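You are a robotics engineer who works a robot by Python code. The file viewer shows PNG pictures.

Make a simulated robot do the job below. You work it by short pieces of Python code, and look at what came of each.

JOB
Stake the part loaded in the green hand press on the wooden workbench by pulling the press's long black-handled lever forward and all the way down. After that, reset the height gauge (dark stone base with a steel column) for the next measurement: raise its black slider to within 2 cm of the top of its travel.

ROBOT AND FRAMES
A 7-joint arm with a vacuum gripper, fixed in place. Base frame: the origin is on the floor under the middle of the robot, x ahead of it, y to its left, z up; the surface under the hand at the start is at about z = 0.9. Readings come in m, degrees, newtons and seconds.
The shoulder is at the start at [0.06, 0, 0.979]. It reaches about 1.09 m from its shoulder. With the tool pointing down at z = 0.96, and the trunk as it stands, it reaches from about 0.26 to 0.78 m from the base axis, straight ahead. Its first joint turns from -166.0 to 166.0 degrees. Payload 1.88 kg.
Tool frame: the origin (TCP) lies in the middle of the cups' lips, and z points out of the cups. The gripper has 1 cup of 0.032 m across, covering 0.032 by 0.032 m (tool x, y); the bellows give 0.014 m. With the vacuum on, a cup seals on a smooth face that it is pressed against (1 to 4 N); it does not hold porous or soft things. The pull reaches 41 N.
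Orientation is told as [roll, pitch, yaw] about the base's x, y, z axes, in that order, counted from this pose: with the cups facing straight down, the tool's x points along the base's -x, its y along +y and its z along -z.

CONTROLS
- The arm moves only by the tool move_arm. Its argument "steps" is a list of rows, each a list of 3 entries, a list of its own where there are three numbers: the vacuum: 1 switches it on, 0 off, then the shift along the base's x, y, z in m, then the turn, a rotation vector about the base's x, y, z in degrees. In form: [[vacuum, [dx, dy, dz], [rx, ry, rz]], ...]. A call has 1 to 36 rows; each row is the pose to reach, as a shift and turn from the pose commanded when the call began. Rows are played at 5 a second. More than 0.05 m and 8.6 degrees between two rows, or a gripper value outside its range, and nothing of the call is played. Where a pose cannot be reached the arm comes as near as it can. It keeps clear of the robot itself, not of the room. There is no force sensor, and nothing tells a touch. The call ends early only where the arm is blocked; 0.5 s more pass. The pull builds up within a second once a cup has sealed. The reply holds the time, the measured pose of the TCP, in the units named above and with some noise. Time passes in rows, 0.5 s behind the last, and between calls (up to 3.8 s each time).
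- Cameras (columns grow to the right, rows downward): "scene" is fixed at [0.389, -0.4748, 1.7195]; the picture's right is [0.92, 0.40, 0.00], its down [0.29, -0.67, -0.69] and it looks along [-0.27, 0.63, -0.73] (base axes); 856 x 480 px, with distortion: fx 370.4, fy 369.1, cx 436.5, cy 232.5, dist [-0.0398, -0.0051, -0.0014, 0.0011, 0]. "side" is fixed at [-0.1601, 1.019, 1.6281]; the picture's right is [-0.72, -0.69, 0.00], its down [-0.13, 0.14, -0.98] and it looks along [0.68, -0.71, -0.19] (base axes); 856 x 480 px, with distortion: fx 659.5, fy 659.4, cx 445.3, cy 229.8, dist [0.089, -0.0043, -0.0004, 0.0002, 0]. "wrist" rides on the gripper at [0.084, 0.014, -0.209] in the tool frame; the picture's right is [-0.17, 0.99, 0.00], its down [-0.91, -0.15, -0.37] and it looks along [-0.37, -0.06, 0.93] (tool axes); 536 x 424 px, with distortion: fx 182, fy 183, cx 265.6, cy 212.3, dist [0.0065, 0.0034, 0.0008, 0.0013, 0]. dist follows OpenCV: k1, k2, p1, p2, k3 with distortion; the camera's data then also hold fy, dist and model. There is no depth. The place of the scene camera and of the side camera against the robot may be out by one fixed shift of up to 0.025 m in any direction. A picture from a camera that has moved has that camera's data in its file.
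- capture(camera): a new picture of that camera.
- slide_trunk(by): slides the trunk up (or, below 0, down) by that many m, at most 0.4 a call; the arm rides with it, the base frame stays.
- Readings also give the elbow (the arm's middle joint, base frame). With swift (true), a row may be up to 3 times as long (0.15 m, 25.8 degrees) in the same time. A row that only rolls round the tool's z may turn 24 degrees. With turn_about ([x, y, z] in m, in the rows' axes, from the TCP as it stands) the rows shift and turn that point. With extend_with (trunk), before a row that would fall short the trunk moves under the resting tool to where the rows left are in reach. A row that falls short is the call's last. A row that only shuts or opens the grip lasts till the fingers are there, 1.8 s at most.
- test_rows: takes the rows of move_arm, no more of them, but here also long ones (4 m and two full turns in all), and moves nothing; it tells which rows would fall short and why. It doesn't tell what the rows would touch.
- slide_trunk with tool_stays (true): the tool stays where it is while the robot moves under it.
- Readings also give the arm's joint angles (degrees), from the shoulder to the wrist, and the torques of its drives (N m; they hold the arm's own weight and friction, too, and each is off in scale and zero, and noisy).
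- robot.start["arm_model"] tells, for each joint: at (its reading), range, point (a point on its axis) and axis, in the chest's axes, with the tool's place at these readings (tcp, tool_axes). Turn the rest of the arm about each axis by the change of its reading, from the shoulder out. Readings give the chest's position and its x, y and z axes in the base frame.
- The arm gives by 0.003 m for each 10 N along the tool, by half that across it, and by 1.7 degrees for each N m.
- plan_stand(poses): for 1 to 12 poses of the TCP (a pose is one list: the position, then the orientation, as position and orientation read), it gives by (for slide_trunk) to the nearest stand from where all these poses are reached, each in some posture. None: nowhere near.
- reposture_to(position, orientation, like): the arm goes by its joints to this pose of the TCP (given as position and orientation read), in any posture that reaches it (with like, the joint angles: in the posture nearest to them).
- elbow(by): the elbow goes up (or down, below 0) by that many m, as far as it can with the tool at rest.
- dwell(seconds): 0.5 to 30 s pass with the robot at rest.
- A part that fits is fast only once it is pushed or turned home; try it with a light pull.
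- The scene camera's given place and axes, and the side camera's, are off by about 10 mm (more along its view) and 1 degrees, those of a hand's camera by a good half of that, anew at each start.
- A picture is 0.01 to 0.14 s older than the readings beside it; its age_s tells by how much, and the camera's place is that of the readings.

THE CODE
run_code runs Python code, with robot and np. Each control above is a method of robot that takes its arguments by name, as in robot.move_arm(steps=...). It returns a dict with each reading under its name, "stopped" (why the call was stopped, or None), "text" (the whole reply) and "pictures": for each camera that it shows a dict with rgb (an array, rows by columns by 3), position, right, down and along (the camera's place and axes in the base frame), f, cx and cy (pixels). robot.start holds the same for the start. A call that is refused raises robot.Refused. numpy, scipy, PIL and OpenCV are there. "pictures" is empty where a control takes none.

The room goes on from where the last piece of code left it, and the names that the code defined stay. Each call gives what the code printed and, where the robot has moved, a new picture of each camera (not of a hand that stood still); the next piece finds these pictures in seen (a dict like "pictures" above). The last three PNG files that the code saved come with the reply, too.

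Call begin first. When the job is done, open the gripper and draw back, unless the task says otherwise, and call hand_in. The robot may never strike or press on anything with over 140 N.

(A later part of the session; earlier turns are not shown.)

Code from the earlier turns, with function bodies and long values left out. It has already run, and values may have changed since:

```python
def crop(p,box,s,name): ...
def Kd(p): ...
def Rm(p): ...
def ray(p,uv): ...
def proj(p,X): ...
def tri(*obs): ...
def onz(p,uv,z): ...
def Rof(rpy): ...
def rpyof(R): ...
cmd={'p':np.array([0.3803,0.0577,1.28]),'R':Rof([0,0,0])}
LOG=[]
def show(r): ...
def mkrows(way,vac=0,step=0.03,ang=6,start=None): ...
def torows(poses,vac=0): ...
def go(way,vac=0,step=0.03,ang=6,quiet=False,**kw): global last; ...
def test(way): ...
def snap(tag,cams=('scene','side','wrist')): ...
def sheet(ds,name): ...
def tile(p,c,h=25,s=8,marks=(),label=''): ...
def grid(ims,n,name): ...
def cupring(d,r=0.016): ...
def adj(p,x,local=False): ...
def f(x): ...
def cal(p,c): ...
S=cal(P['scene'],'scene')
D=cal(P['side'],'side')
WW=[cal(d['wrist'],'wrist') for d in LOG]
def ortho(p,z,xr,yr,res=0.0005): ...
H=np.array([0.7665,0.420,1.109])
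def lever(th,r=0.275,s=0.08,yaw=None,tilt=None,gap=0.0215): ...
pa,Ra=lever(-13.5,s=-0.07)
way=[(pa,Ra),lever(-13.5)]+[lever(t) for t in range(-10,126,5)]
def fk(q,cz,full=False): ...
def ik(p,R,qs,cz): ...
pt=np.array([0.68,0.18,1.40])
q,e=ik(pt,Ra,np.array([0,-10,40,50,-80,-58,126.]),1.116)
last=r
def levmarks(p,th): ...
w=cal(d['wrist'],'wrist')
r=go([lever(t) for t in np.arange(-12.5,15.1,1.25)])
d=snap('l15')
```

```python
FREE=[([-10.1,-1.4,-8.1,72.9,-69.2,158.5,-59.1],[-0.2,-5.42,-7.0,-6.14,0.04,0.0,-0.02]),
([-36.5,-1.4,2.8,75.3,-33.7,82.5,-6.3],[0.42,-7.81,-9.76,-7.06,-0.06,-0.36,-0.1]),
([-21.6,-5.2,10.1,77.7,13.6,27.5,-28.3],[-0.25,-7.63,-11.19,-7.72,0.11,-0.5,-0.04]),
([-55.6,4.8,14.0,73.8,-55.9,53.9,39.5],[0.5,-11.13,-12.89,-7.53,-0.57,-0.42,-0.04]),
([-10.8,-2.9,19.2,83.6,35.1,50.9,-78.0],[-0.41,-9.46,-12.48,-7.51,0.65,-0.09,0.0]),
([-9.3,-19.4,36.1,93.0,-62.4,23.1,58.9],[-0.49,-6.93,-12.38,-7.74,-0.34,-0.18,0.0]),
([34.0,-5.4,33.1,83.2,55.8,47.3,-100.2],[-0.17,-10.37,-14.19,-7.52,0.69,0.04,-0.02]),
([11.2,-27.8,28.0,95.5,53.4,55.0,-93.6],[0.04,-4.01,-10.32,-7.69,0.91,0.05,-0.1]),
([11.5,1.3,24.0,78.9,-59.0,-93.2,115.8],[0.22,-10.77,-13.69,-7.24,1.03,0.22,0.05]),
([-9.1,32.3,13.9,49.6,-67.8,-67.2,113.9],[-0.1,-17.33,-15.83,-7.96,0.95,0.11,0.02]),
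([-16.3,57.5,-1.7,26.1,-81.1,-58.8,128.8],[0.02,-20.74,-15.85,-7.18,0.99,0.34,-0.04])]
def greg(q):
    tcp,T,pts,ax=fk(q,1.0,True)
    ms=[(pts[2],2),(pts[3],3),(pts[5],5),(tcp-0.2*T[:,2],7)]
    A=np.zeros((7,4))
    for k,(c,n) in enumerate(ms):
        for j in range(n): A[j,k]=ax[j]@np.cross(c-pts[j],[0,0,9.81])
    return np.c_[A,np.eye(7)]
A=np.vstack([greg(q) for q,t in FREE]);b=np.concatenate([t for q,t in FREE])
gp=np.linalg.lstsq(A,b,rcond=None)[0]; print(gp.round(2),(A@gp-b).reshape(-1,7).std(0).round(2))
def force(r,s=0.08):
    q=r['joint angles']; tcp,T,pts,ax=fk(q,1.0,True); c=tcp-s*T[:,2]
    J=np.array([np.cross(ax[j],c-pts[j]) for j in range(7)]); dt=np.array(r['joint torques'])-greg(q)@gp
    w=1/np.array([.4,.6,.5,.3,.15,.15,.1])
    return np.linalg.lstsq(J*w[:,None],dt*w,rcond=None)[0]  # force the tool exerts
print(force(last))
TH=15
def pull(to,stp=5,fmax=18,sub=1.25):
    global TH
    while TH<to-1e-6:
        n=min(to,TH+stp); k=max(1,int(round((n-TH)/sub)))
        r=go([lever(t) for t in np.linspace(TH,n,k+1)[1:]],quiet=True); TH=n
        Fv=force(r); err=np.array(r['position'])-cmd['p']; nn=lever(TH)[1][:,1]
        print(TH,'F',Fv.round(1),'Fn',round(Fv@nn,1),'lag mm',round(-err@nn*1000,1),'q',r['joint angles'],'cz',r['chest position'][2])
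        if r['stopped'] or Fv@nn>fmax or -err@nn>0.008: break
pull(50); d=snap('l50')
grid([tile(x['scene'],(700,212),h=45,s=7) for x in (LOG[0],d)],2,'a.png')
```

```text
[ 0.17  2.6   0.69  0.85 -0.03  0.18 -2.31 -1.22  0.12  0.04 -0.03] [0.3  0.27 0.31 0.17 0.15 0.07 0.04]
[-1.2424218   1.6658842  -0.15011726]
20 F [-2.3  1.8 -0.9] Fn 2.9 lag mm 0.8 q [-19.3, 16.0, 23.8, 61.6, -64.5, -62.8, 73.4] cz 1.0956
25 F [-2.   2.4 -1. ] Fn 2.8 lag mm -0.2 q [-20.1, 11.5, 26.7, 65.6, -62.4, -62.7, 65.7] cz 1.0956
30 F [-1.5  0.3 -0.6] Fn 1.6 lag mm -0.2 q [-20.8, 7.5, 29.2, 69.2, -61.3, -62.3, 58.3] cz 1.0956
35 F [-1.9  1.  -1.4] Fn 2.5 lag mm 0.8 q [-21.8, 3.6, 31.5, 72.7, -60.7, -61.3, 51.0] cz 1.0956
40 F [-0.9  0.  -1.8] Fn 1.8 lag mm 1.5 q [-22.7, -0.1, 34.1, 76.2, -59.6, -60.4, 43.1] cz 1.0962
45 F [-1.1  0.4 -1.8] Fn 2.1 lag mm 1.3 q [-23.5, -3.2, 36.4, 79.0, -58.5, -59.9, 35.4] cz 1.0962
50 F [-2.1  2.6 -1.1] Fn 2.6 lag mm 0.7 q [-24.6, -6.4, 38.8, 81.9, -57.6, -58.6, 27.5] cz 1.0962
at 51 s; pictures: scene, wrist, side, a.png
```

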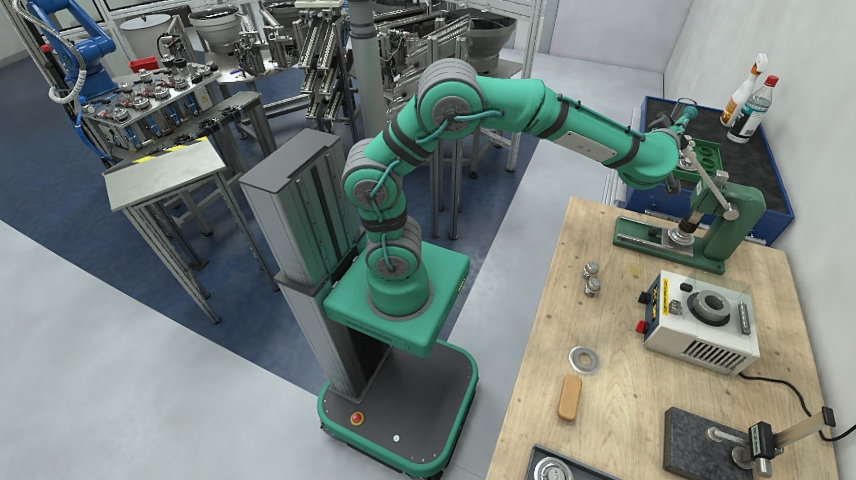

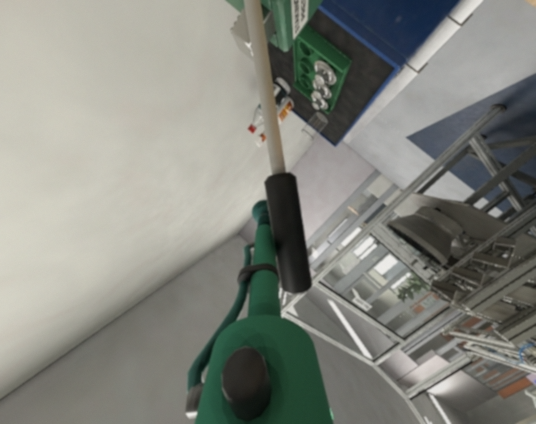

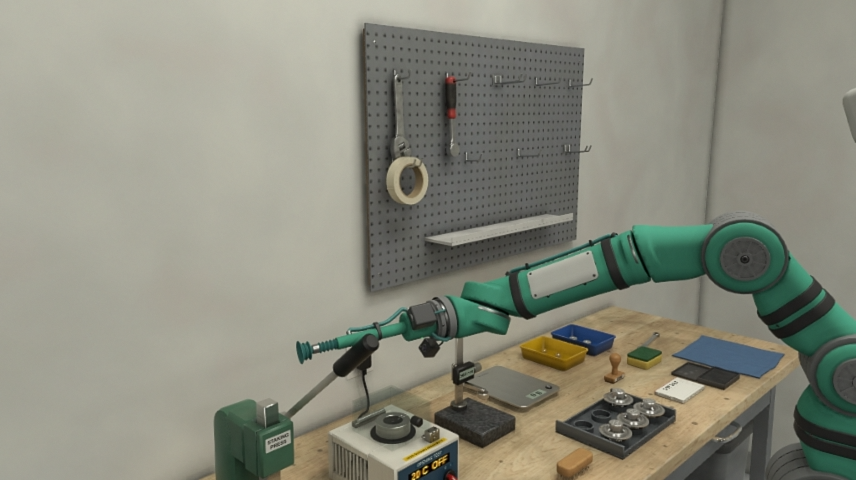

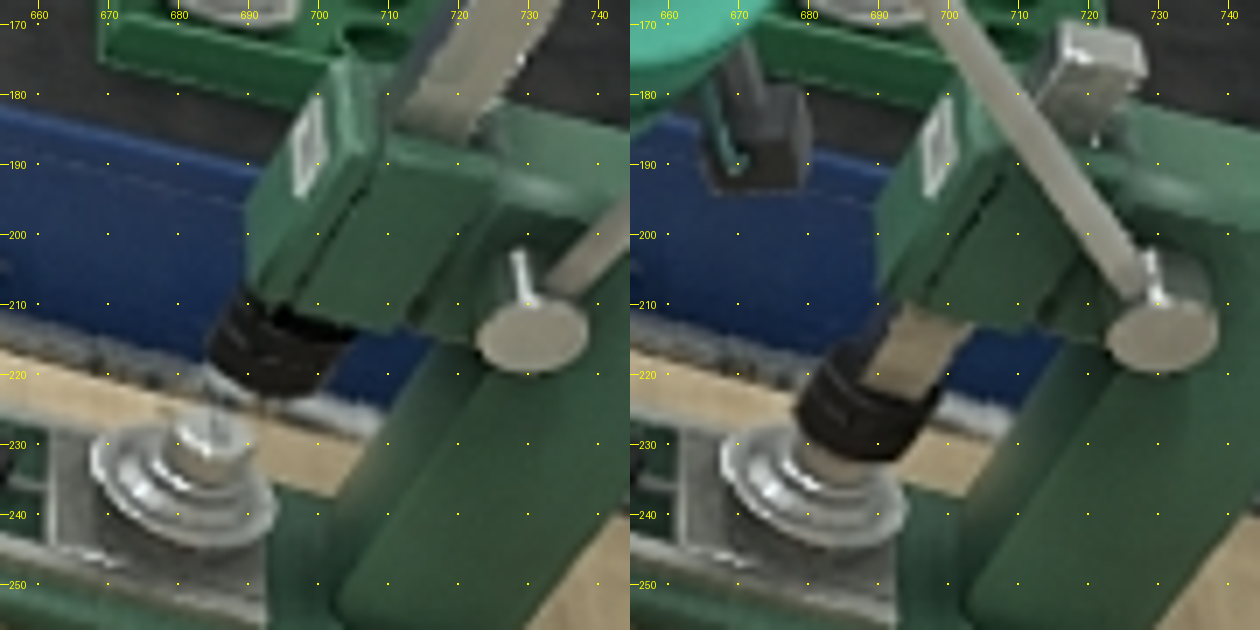

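```python
pull(95,stp=2.5,fmax=12); d=snap('l2')
grid([tile(x['scene'],(700,212),h=45,s=7) for x in (LOG[-2],d)],2,'a.png')
```

```text
52.5 F [-0.6  2.5 -1.4] Fn 1.9 lag mm 1.1 q [-25.0, -7.7, 39.9, 83.1, -57.2, -58.3, 23.6] cz 1.0962
55.0 F [-0.1  2.6 -2.5] Fn 2.4 lag mm -0.3 q [-25.4, -8.7, 41.0, 84.1, -56.6, -58.2, 20.1] cz 1.0962
57.5 F [-0.6  2.1 -1.9] Fn 2.1 lag mm -0.1 q [-25.9, -9.9, 42.3, 85.1, -56.0, -57.8, 15.6] cz 1.0962
60.0 F [-0.8  2.5 -2. ] Fn 2.3 lag mm 0.8 q [-26.4, -11.0, 43.5, 86.1, -55.2, -57.3, 11.5] cz 1.0962
62.5 F [-1.2  1.9 -1.7] Fn 2.2 lag mm 1.3 q [-26.7, -11.8, 44.5, 86.8, -55.0, -57.4, 8.0] cz 1.0962
65.0 F [-0.6  2.1 -2. ] Fn 2.1 lag mm -0.2 q [-27.2, -12.8, 46.1, 87.7, -53.7, -57.3, 3.3] cz 1.0962
67.5 F [-0.3  2.3 -2.8] Fn 2.7 lag mm 1.7 q [-27.7, -13.6, 47.2, 88.4, -53.2, -56.8, -0.9] cz 1.0962
70.0 F [-0.6  1.8 -2.6] Fn 2.6 lag mm 0.6 q [-28.0, -14.3, 48.4, 89.1, -52.5, -56.7, -4.5] cz 1.0962
72.5 F [-1.   1.2 -2.5] Fn 2.6 lag mm 1.1 q [-28.4, -14.9, 49.8, 89.5, -51.6, -56.5, -9.0] cz 1.0962
75.0 F [ 0.7  2.2 -2.9] Fn 2.5 lag mm 1.1 q [-28.8, -15.4, 51.0, 89.9, -50.8, -56.3, -13.1] cz 1.0962
77.5 F [ 1.3  2.  -2.8] Fn 2.3 lag mm 1.9 q [-29.2, -15.8, 52.5, 90.1, -49.5, -56.3, -17.6] cz 1.0962
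80.0 F [-1.   0.8 -2.4] Fn 2.5 lag mm 1.4 q [-29.4, -15.7, 53.6, 90.1, -49.2, -56.5, -21.1] cz 1.0962
82.5 F [ -1.9   2.  -10.7] Fn 10.6 lag mm 6.5 q [-29.7, -15.8, 54.0, 90.1, -49.9, -55.4, -24.2] cz 1.0964
85.0 F [ -3.1   1.9 -20.7] Fn 20.4 lag mm 14.1 q [-29.9, -15.7, 53.5, 90.0, -52.3, -53.6, -26.2] cz 1.0946
at 62 s; pictures: scene, wrist, side, a.png
```

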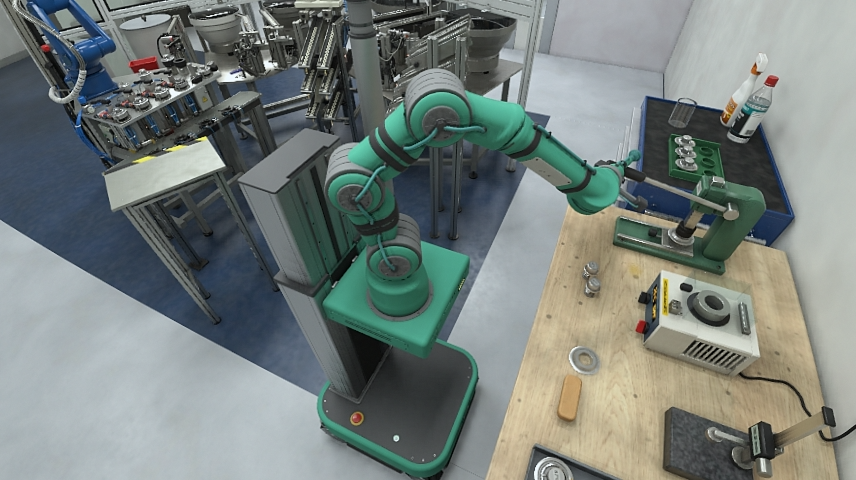

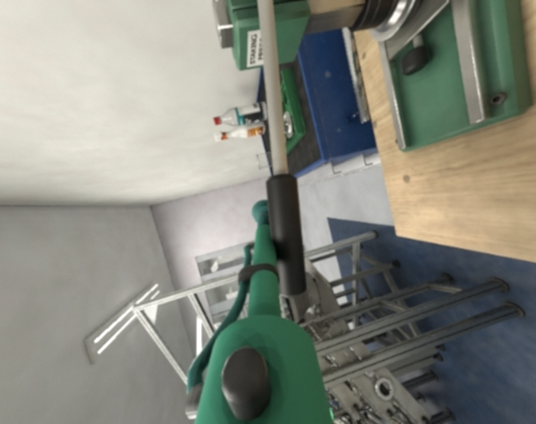

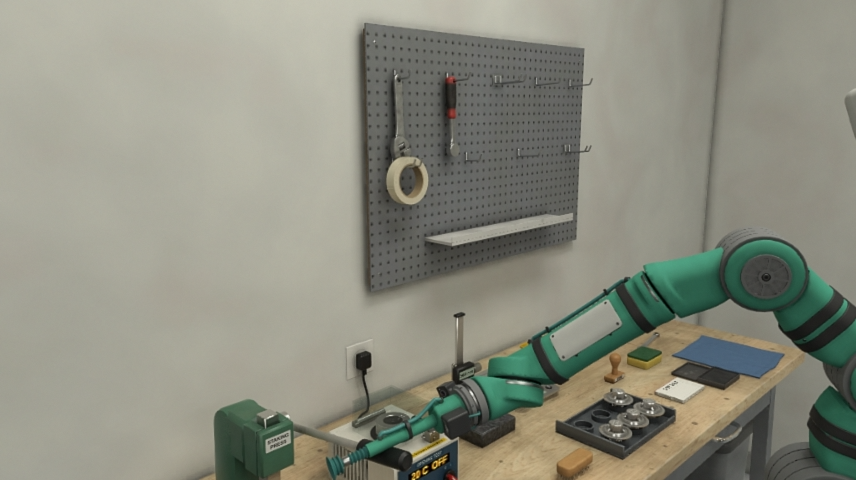

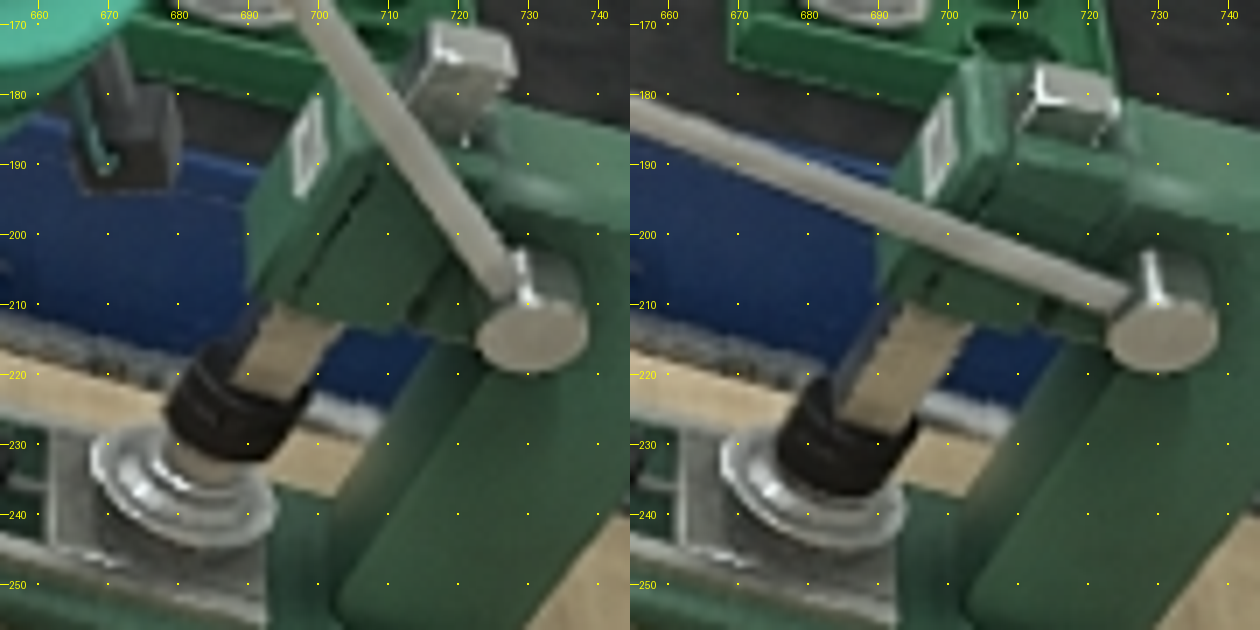

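```python
def levang(r,s=0.08):
    R=Rof(r['orientation']); p=np.array(r['position']); d=R[:,2]
    c=p+d*(0.42-p[1])/d[1]; v=c-H; rr=np.hypot(v[0],v[2])
    return np.degrees(np.arctan2(-v[0],v[2])+np.arcsin(0.0215/rr))
print('angle from tube',levang(last)); A0=LOG[-1]
print('at 50:',levang({'position':LOG[-2]['p'],'orientation':LOG[-2]['rpy']}))
pull(86.5,stp=1.5,fmax=40,sub=0.5); print(levang(last)); A1=snap('l3')
pull(88,stp=1.5,fmax=40,sub=0.5); print(levang(last)); A2=snap('l4')
grid([tile(x['side'],(385,452),h=30,s=8) for x in (A0,A1,A2)]+[tile(x['scene'],(645,182),h=30,s=8) for x in (A0,A1,A2)],3,'a.png')
```

```text
angle from tube 81.32911754336686
at 50: 49.726288128123905
86.5 F [ -5.1   0.6 -25.3] Fn 25.1 lag mm 18.2 q [-30.0, -15.8, 53.3, 90.0, -53.4, -52.6, -27.9] cz 1.0946
81.7498016875839
88 F [ -4.3  -0.8 -30.5] Fn 30.3 lag mm 25.1 q [-30.4, -16.1, 53.3, 90.2, -53.5, -51.1, -29.9] cz 1.0956
81.67369424567954
at 64 s; pictures: scene, wrist, side, a.png
```

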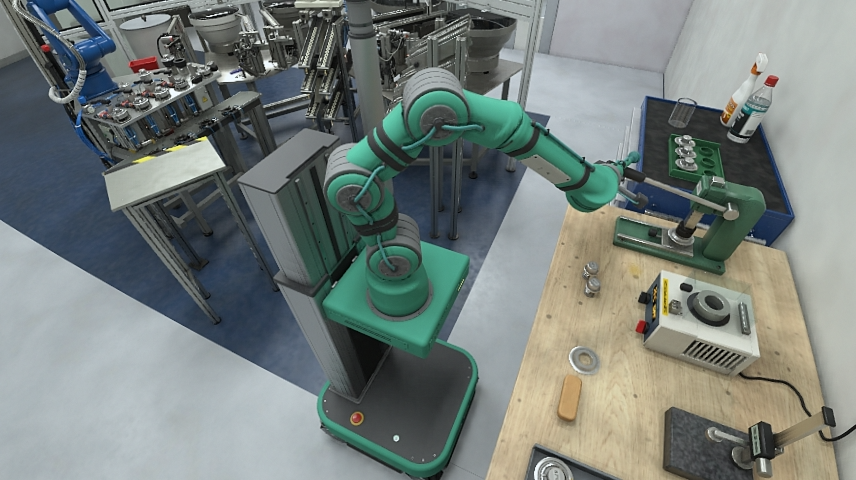

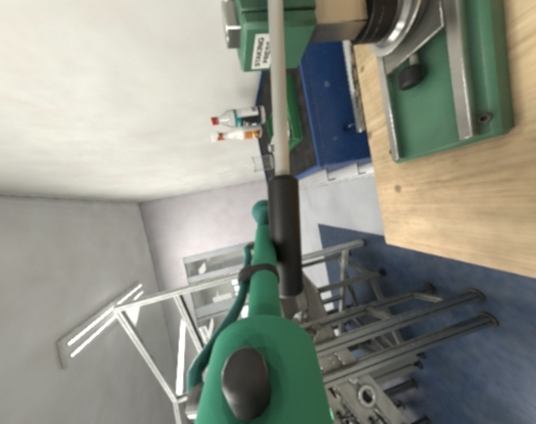

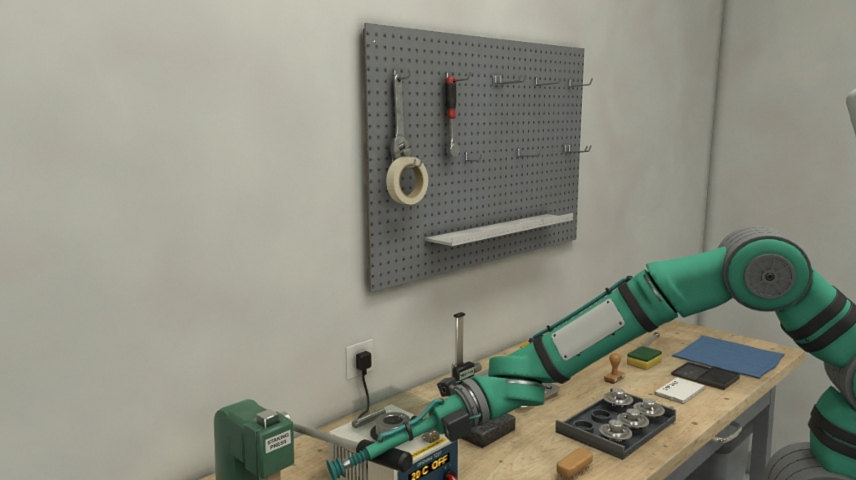

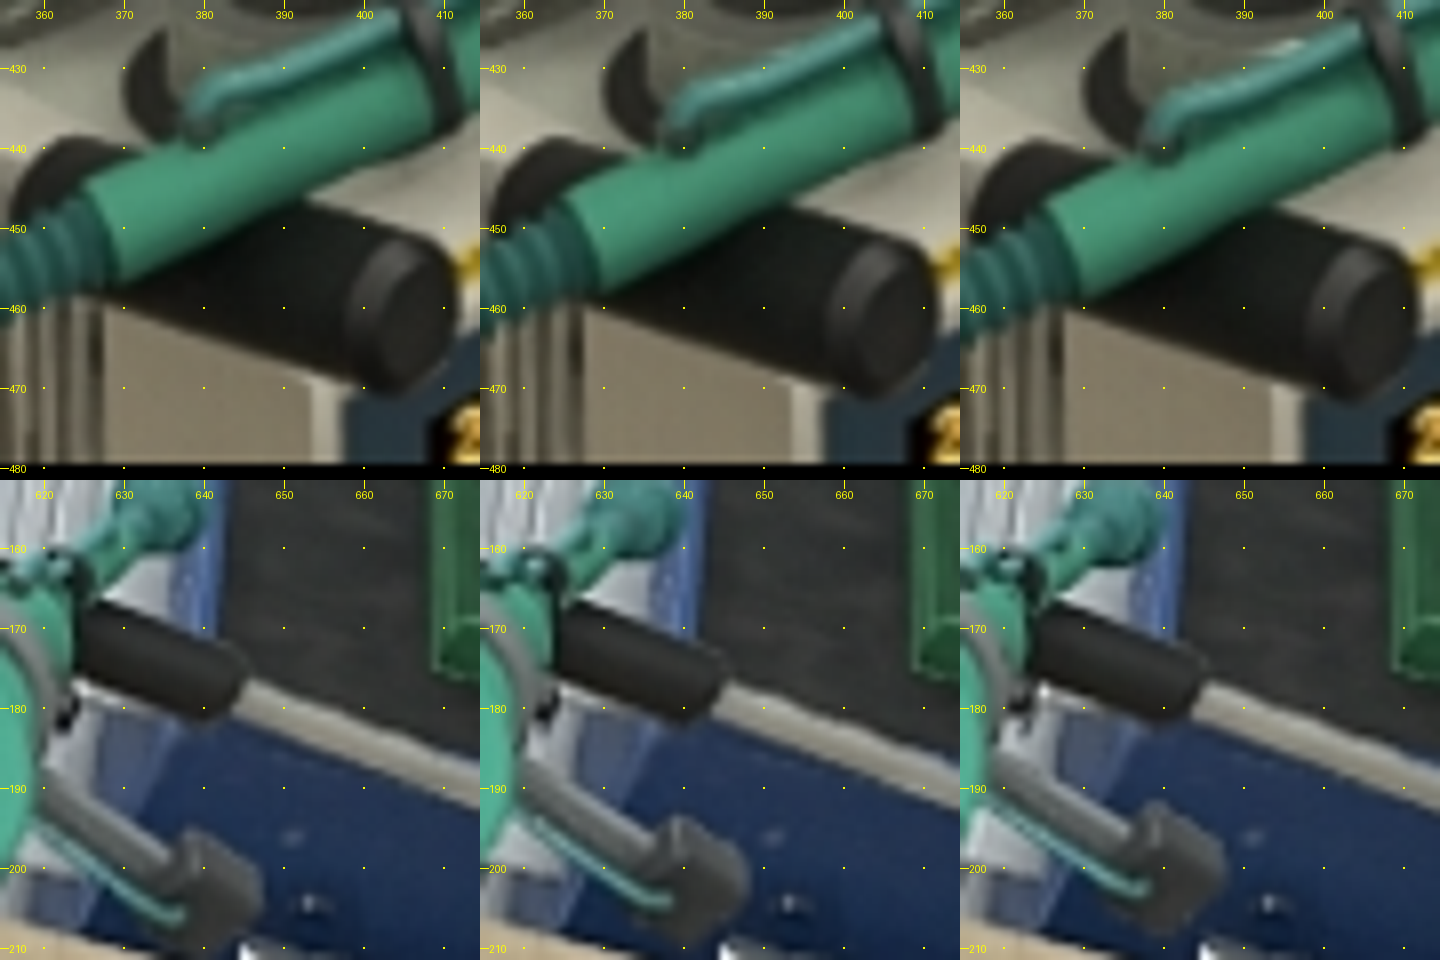

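```python
r=go([lever(t) for t in np.arange(87,69.9,-1.0)]); print(force(r)); d=snap('back70')
```

```text
{'time': 68.4, 'position': [0.5389, 0.4952, 1.2151], 'orientation': [-82.5, -18.9, 159.6], 'joint angles': [-28.1, -13.9, 47.9, 89.4, -51.8, -56.5, -5.2], 'joint torques': [-0.04, -8.17, -12.26, -5.82, 0.17, -0.18, -0.11], 'stopped': None} chest z 1.0958
  err mm [-1.1 -0.5  1.1] deg [-0.36  0.27  0.02]
[-0.70272895 -0.47198073 -2.36066339]
at 68 s; pictures: scene, wrist, side
```

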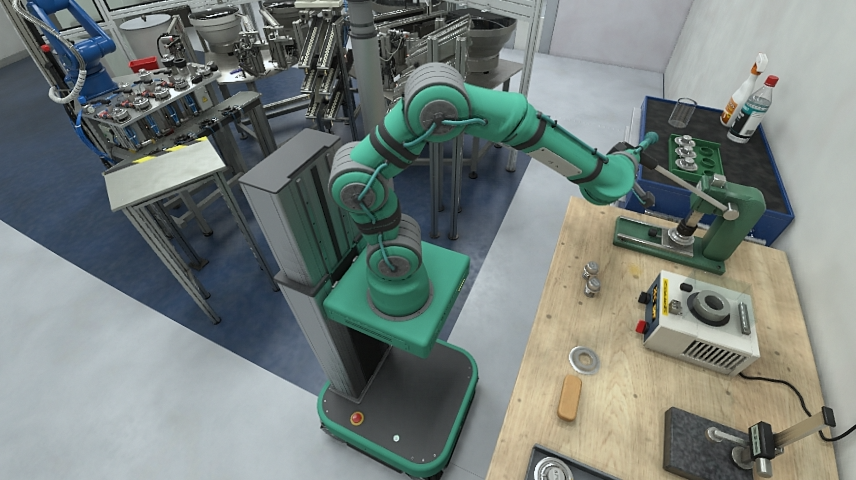

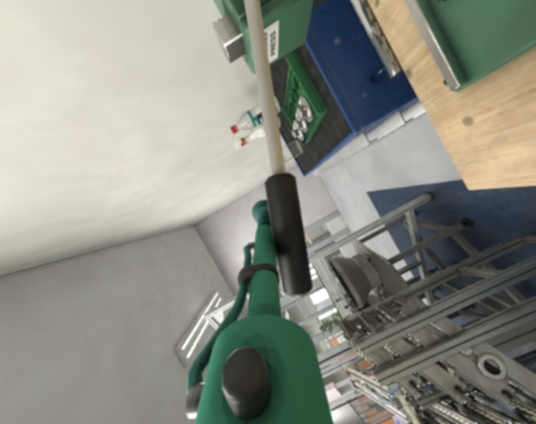

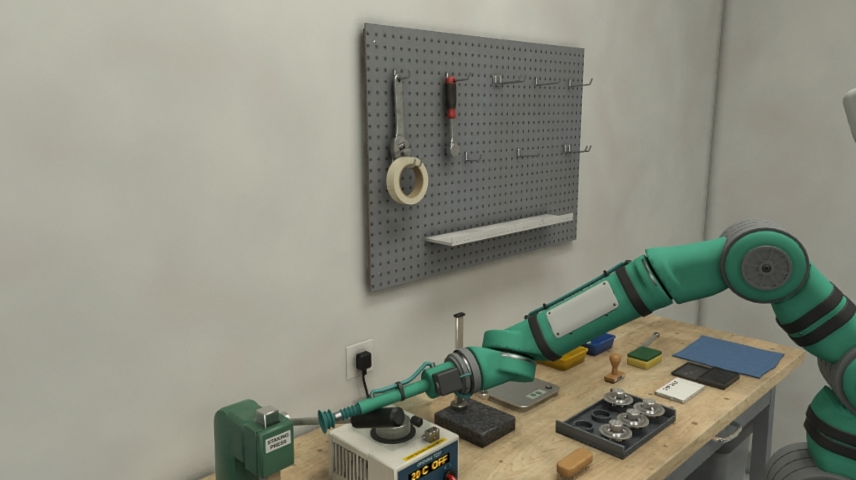

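```python
r=go([lever(t) for t in list(np.arange(68,0,-2.0))+list(np.arange(0,-13.6,-1.125))]); d=snap('rest')
if not r['stopped']:
    r=go([lever(-13.5,s=-0.08)],step=0.015)
    r=go([(np.array([0.68,0.18,1.40]),Ra)])
d2=snap('clear')
sheet([d],'a.png')
grid([tile(x['scene'],(700,212),h=45,s=7) for x in (LOG[0],d)],2,'b.png')
```

```text
{'time': 76.1, 'position': [0.8224, 0.487, 1.3837], 'orientation': [94.8, -88.9, -26.6], 'joint angles': [-17.3, 38.0, 9.0, 45.0, -72.3, -59.4, 104.3], 'joint torques': [-2.11, -18.92, -16.13, -7.56, 0.96, -0.2, 0.01], 'stopped': None} chest z 1.0964
  err mm [0.3 1.1 0.1] deg [0.11 0.02 0.42]
{'time': 78.7, 'position': [0.8828, 0.4846, 1.3728], 'orientation': [89.0, -77.5, -22.8], 'joint angles': [-16.3, 58.3, -3.4, 27.2, -81.1, -59.0, 128.8], 'joint torques': [-0.37, -20.73, -15.73, -7.38, 0.99, 0.34, -0.09], 'stopped': None} chest z 1.0964
  err mm [0.4 0.1 1. ] deg [-0.15  0.2   0.22]
{'time': 81.3, 'position': [0.8172, 0.3381, 1.373], 'orientation': [89.2, -77.5, -23.2], 'joint angles': [-5.2, 28.0, 12.2, 59.1, -64.9, -72.3, 112.0], 'joint torques': [-0.24, -16.01, -15.61, -7.8, 0.94, 0.05, 0.03], 'stopped': None} chest z 1.0964
  err mm [-0.1 -0.3  1.2] deg [-0.11  0.19  0.02]
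{'time': 84.1, 'position': [0.68, 0.1795, 1.3996], 'orientation': [90.0, -77.5, -24.0], 'joint angles': [11.5, 4.3, 17.6, 83.2, -58.7, -93.4, 114.9], 'joint torques': [-0.33, -10.85, -12.91, -7.46, 1.22, 0.17, -0.03], 'stopped': None} chest z 1.0953
  err mm [ 0.  -0.5 -0.4] deg [ 0.05  0.12 -0.  ]
at 84 s; pictures: scene, wrist, side, a.png, b.png
```

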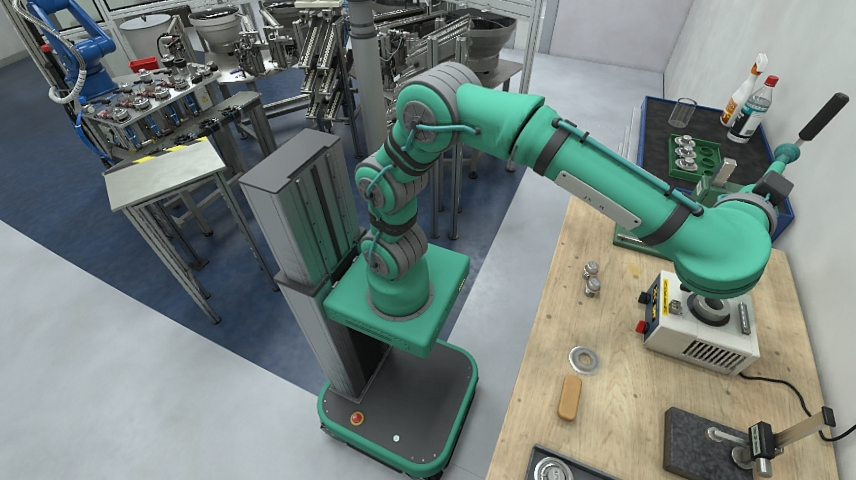

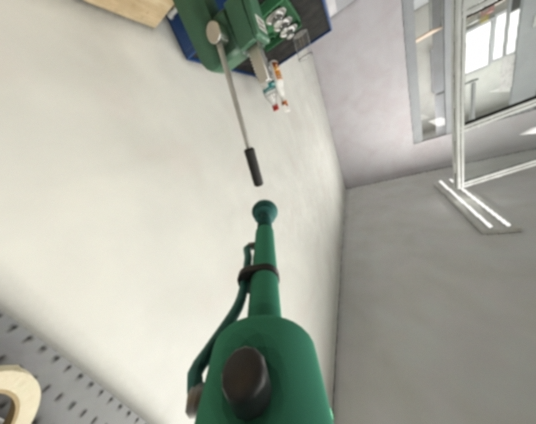

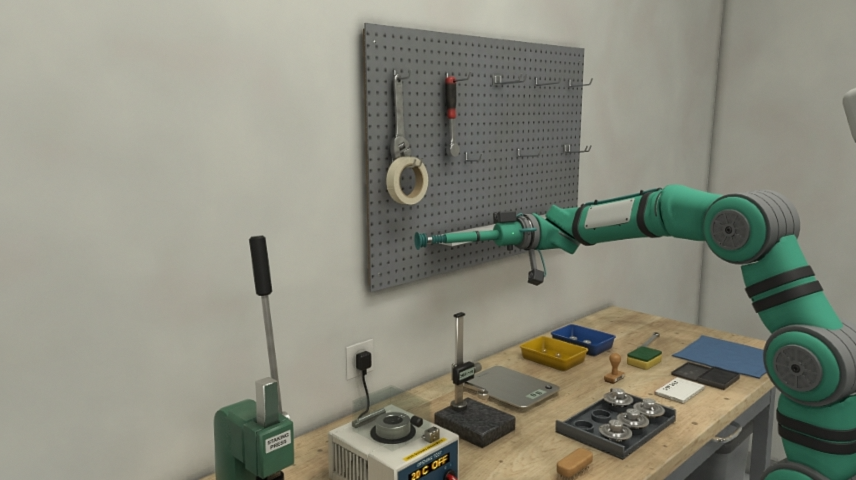

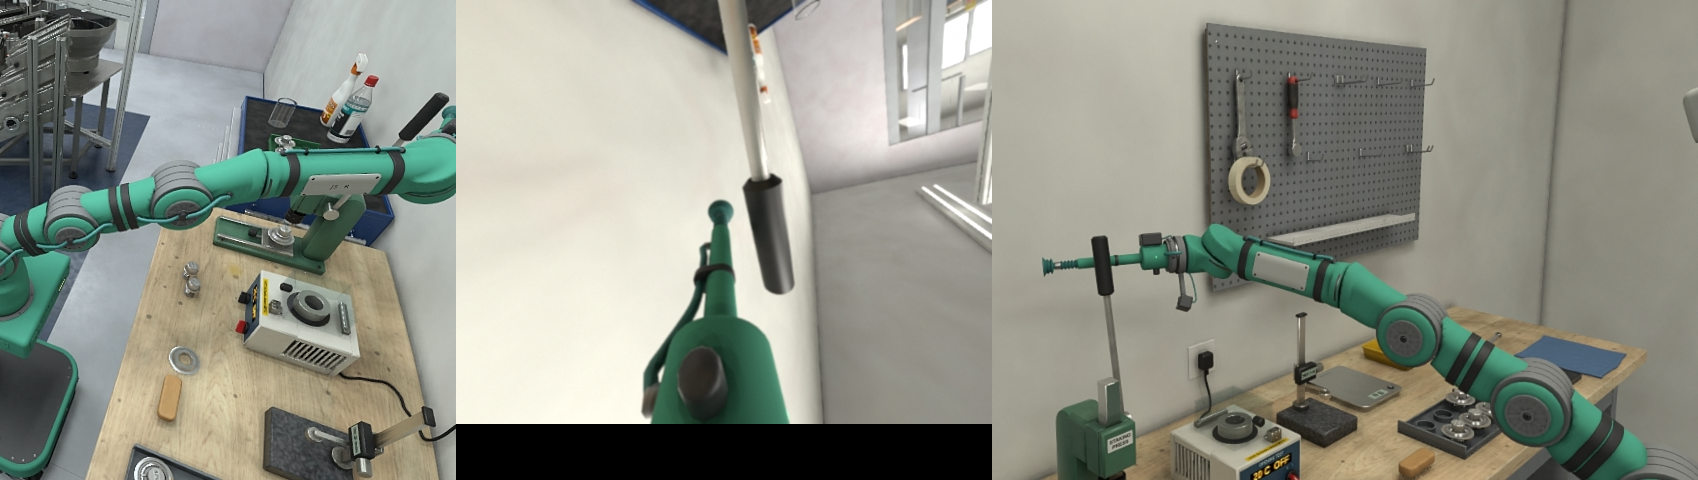

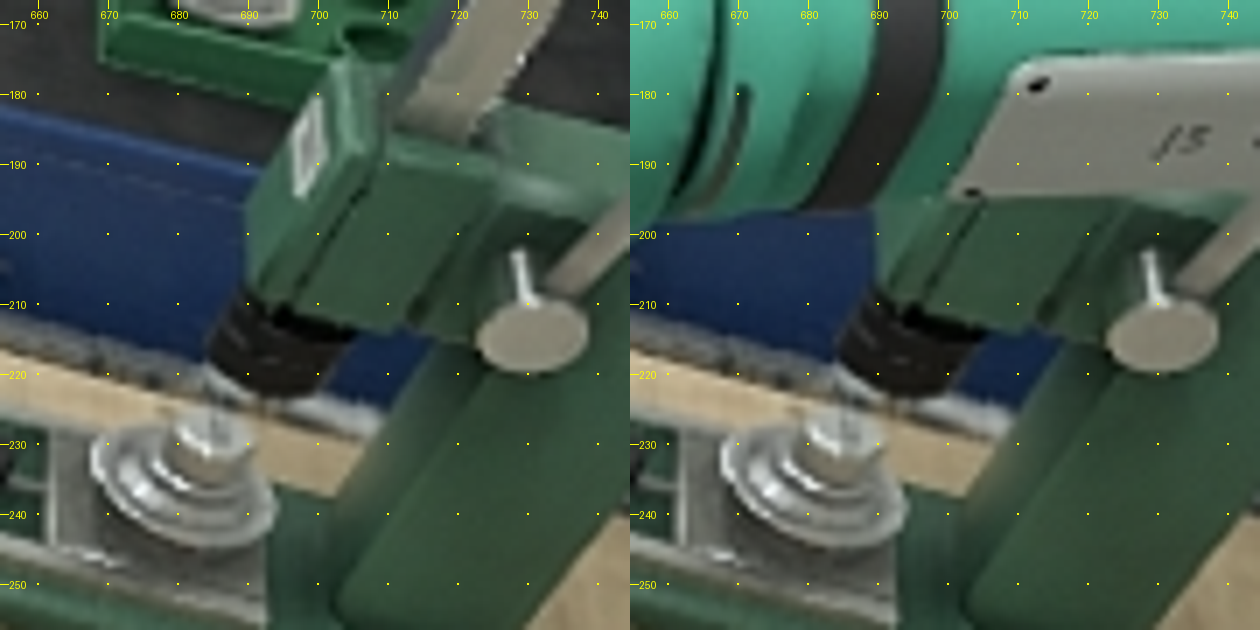

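```python
c=[0.82,-0.11,1.01]
grid([tile(p,proj(p,c)[0],h=45,s=8) for p in (S,D,WW[5],WW[6])],2,'a.png')
```

```text
at 84 s; pictures: a.png
```

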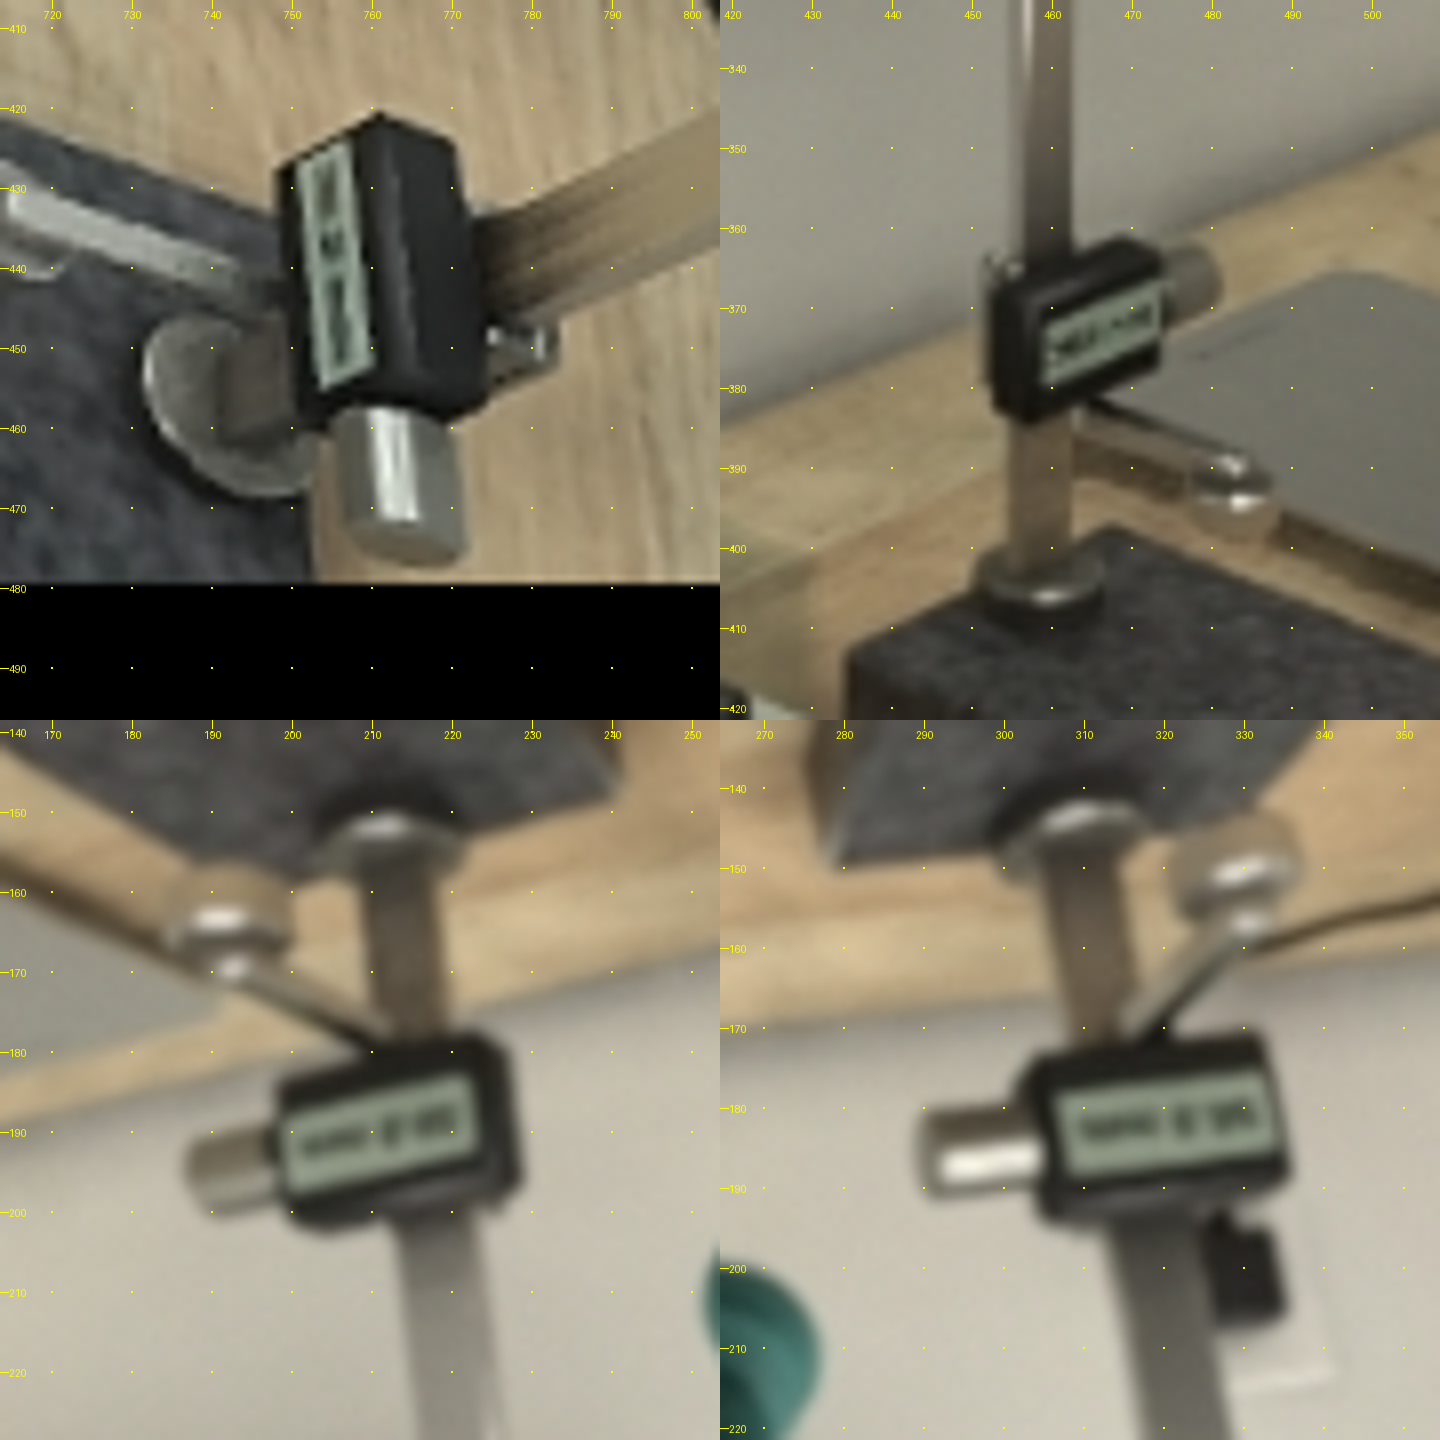

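```python
cs=(S,D,WW[5],WW[6])
for k,o in {'disp t+':((757,424.5),(458.7,373.5),(223.5,194),(334,185.8)),'disp b+':((750.5,427.3),(459,380),(222,182.5),(332.3,175.5)),
 'disp t-':((759.7,452),(473,367),(199.5,197.7),(308,188.7)),'disp b-':((753.7,455.3),(473.3,373.5),(198.5,188),(306,178)),
 'knob end':((764,474),(479,366.5),(188.5,195.5),(290.5,185.7)),'probe tip':((716,432),(483,389.5),(192.5,169.5),(330.3,156.5)),
 'col foot':((745,455),(458.5,402.5),(212.5,155),(309.5,147))}.items():
    print(k,*tri(*zip(cs,o)))
def box(a,b):
    a,b=np.array(a),np.array(b); E=[]
    for ax in range(3):
        o=[i for i in range(3) if i!=ax]
        for u in (a,b):
            for v in (a,b):
                p=np.zeros((2,3));p[:,o[0]]=u[o[0]];p[:,o[1]]=v[o[1]];p[:,ax]=[a[ax],b[ax]];E.append(p)
    return E
E=box([0.803,-0.128,1.003],[0.823,-0.070,1.043])+box([0.705,-0.159,0.9],[0.855,-0.040,0.933])
grid([tile(p,proj(p,c)[0],h=45,s=8,marks=[proj(p,e) for e in E]) for p in cs],2,'a.png')
```

```text
disp t+ [ 0.8054 -0.0739  1.0366] [0.0015, 0.0035, 0.0039, 0.0006]
disp b+ [ 0.8046 -0.0737  1.0176] [0.0004, 0.0008, 0.0012, 0.0002]
disp t- [ 0.8046 -0.1238  1.0362] [0.0006, 0.0019, 0.0014, 0.0011]
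disp b- [ 0.8048 -0.1243  1.0175] [0.001, 0.0006, 0.0005, 0.0014]
knob end [ 0.813  -0.1537  1.0253] [0.0016, 0.0013, 0.0003, 0.0004]
probe tip [ 0.7526 -0.0984  1.0029] [0.0005, 0.0006, 0.001, 0.0009]
col foot [ 0.8281 -0.0969  0.9474] [0.0048, 0.0019, 0.0015, 0.0019]
at 84 s; pictures: a.png
```

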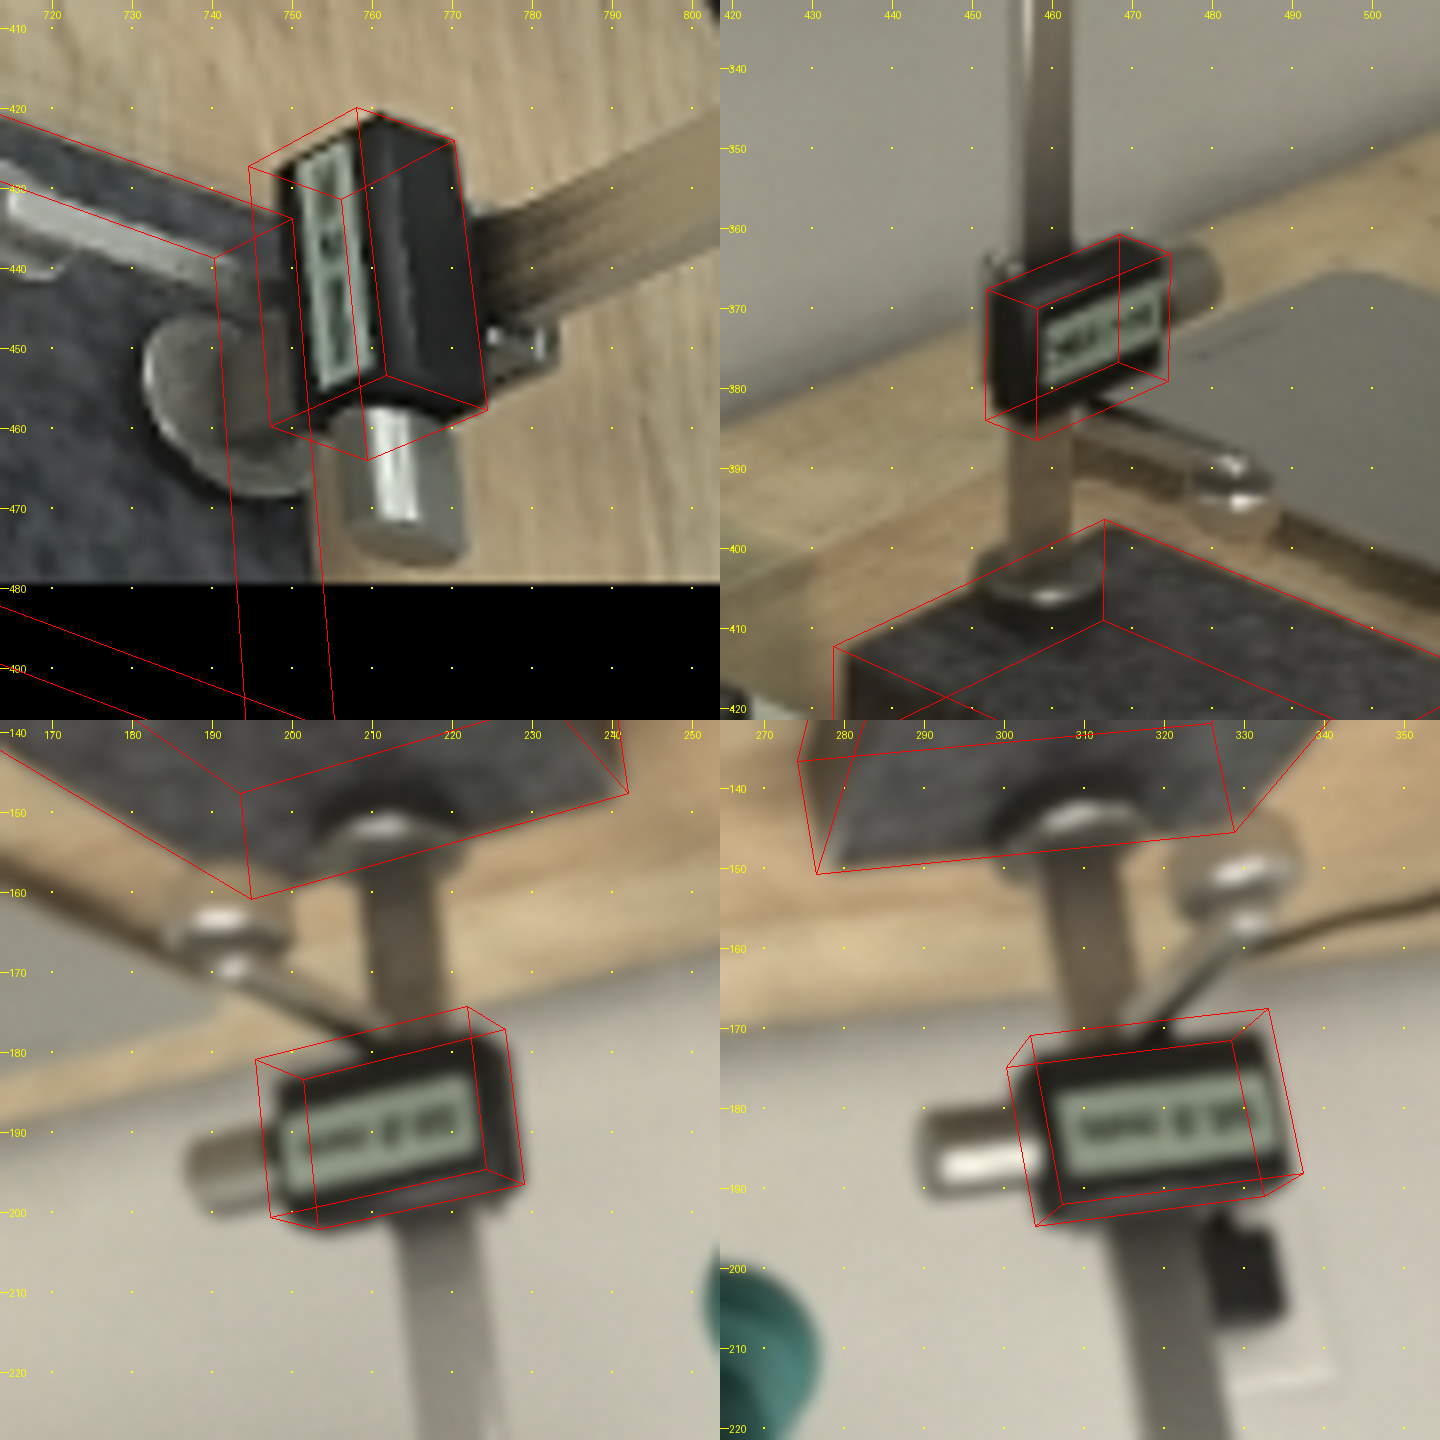

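```python
KN=np.array([0.813,-0.1425,1.0253]); tl=np.radians(17)
dg=np.array([np.cos(tl),0,-np.sin(tl)]); ng=np.array([np.sin(tl),0,np.cos(tl)]); Rg=np.c_[[0,1,0],ng,dg]
def gp_(dz,dy=0,s=0.072): return KN-ng*0.020+dg*s+[0,dy,dz],Rg
print(gp_(0)[0],rpyof(Rg))
for seed in (last['joint angles'],[10,0,30,80,60,40,-100],[10,0,30,80,120,-40,-100]):
    q=np.array(seed,float);print()
    for w in ((np.array([0.72,-0.19,1.2]),Rg),gp_(0.08,-0.045),gp_(-0.01,-0.045),gp_(0),gp_(0.06),gp_(0.12)):
        q,e=ik(*w,q,1.095); print(q.round(0),round(e,1),fk(q,1.095,True)[2][[3,5]].round(2).tolist())
test([([0.66,0.0,1.32],Rof([0,-75,30])),([0.72,-0.19,1.2],Rg),gp_(0.08,-0.045),gp_(-0.01,-0.045),gp_(0),gp_(0.12)]);
```

```text
[ 0.87600651 -0.1425      0.98512314] [ 73.   0. -90.]

[ 27.  -4.  19. 110. -52. -35. 148.] 0.0 [[0.13, -0.04, 1.47], [0.43, -0.19, 1.29]]
[ 20.  23.  24.  86. -30. -36. 128.] 0.0 [[0.29, -0.08, 1.38], [0.58, -0.19, 1.15]]
[ 20.  30.  29.  83. -20. -44. 121.] 0.0 [[0.33, -0.1, 1.34], [0.58, -0.19, 1.06]]
[ 15.  26.  30.  85. -14. -43. 117.] 0.0 [[0.32, -0.07, 1.35], [0.58, -0.14, 1.07]]
[ 15.  22.  27.  87. -19. -37. 120.] 0.0 [[0.3, -0.07, 1.38], [0.58, -0.14, 1.13]]
[ 15.  19.  22.  89. -27. -30. 125.] 0.0 [[0.27, -0.06, 1.41], [0.58, -0.14, 1.19]]

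[ 27. -10.  31. 102. 107.  34. -46.] 0.0 [[0.12, -0.03, 1.46], [0.43, -0.19, 1.29]]
[ 20.  17.  37.  77. 130.  33. -66.] 0.0 [[0.28, -0.08, 1.37], [0.58, -0.19, 1.15]]
[ 20.  23.  42.  73. 136.  41. -78.] 0.0 [[0.32, -0.09, 1.32], [0.58, -0.19, 1.06]]
[ 15.  20.  44.  75. 143.  39. -82.] 0.0 [[0.31, -0.07, 1.34], [0.58, -0.14, 1.07]]
[ 15.  15.  40.  78. 140.  34. -76.] 0.0 [[0.29, -0.06, 1.37], [0.58, -0.14, 1.13]]
[ 15.  12.  35.  80. 135.  28. -67.] 0.0 [[0.27, -0.06, 1.39], [0.58, -0.14, 1.19]]

[ 27.  -8.  27. 105. 108.  34. -48.] 0.0 [[0.12, -0.03, 1.47], [0.43, -0.19, 1.29]]
[ 20.  19.  32.  80. 130.  34. -68.] 0.0 [[0.29, -0.08, 1.38], [0.58, -0.19, 1.15]]
[ 20.  25.  38.  76. 136.  42. -79.] 0.0 [[0.32, -0.09, 1.33], [0.58, -0.19, 1.06]]
[ 15.  22.  39.  79. 144.  41. -83.] 0.0 [[0.32, -0.07, 1.34], [0.58, -0.14, 1.07]]
[ 15.  17.  36.  81. 141.  35. -77.] 0.0 [[0.29, -0.06, 1.37], [0.58, -0.14, 1.13]]
[ 15.  14.  31.  83. 136.  29. -68.] 0.0 [[0.27, -0.06, 1.4], [0.58, -0.14, 1.19]]
every row is in reach
at 84 s; pictures: scene, wrist, side
```

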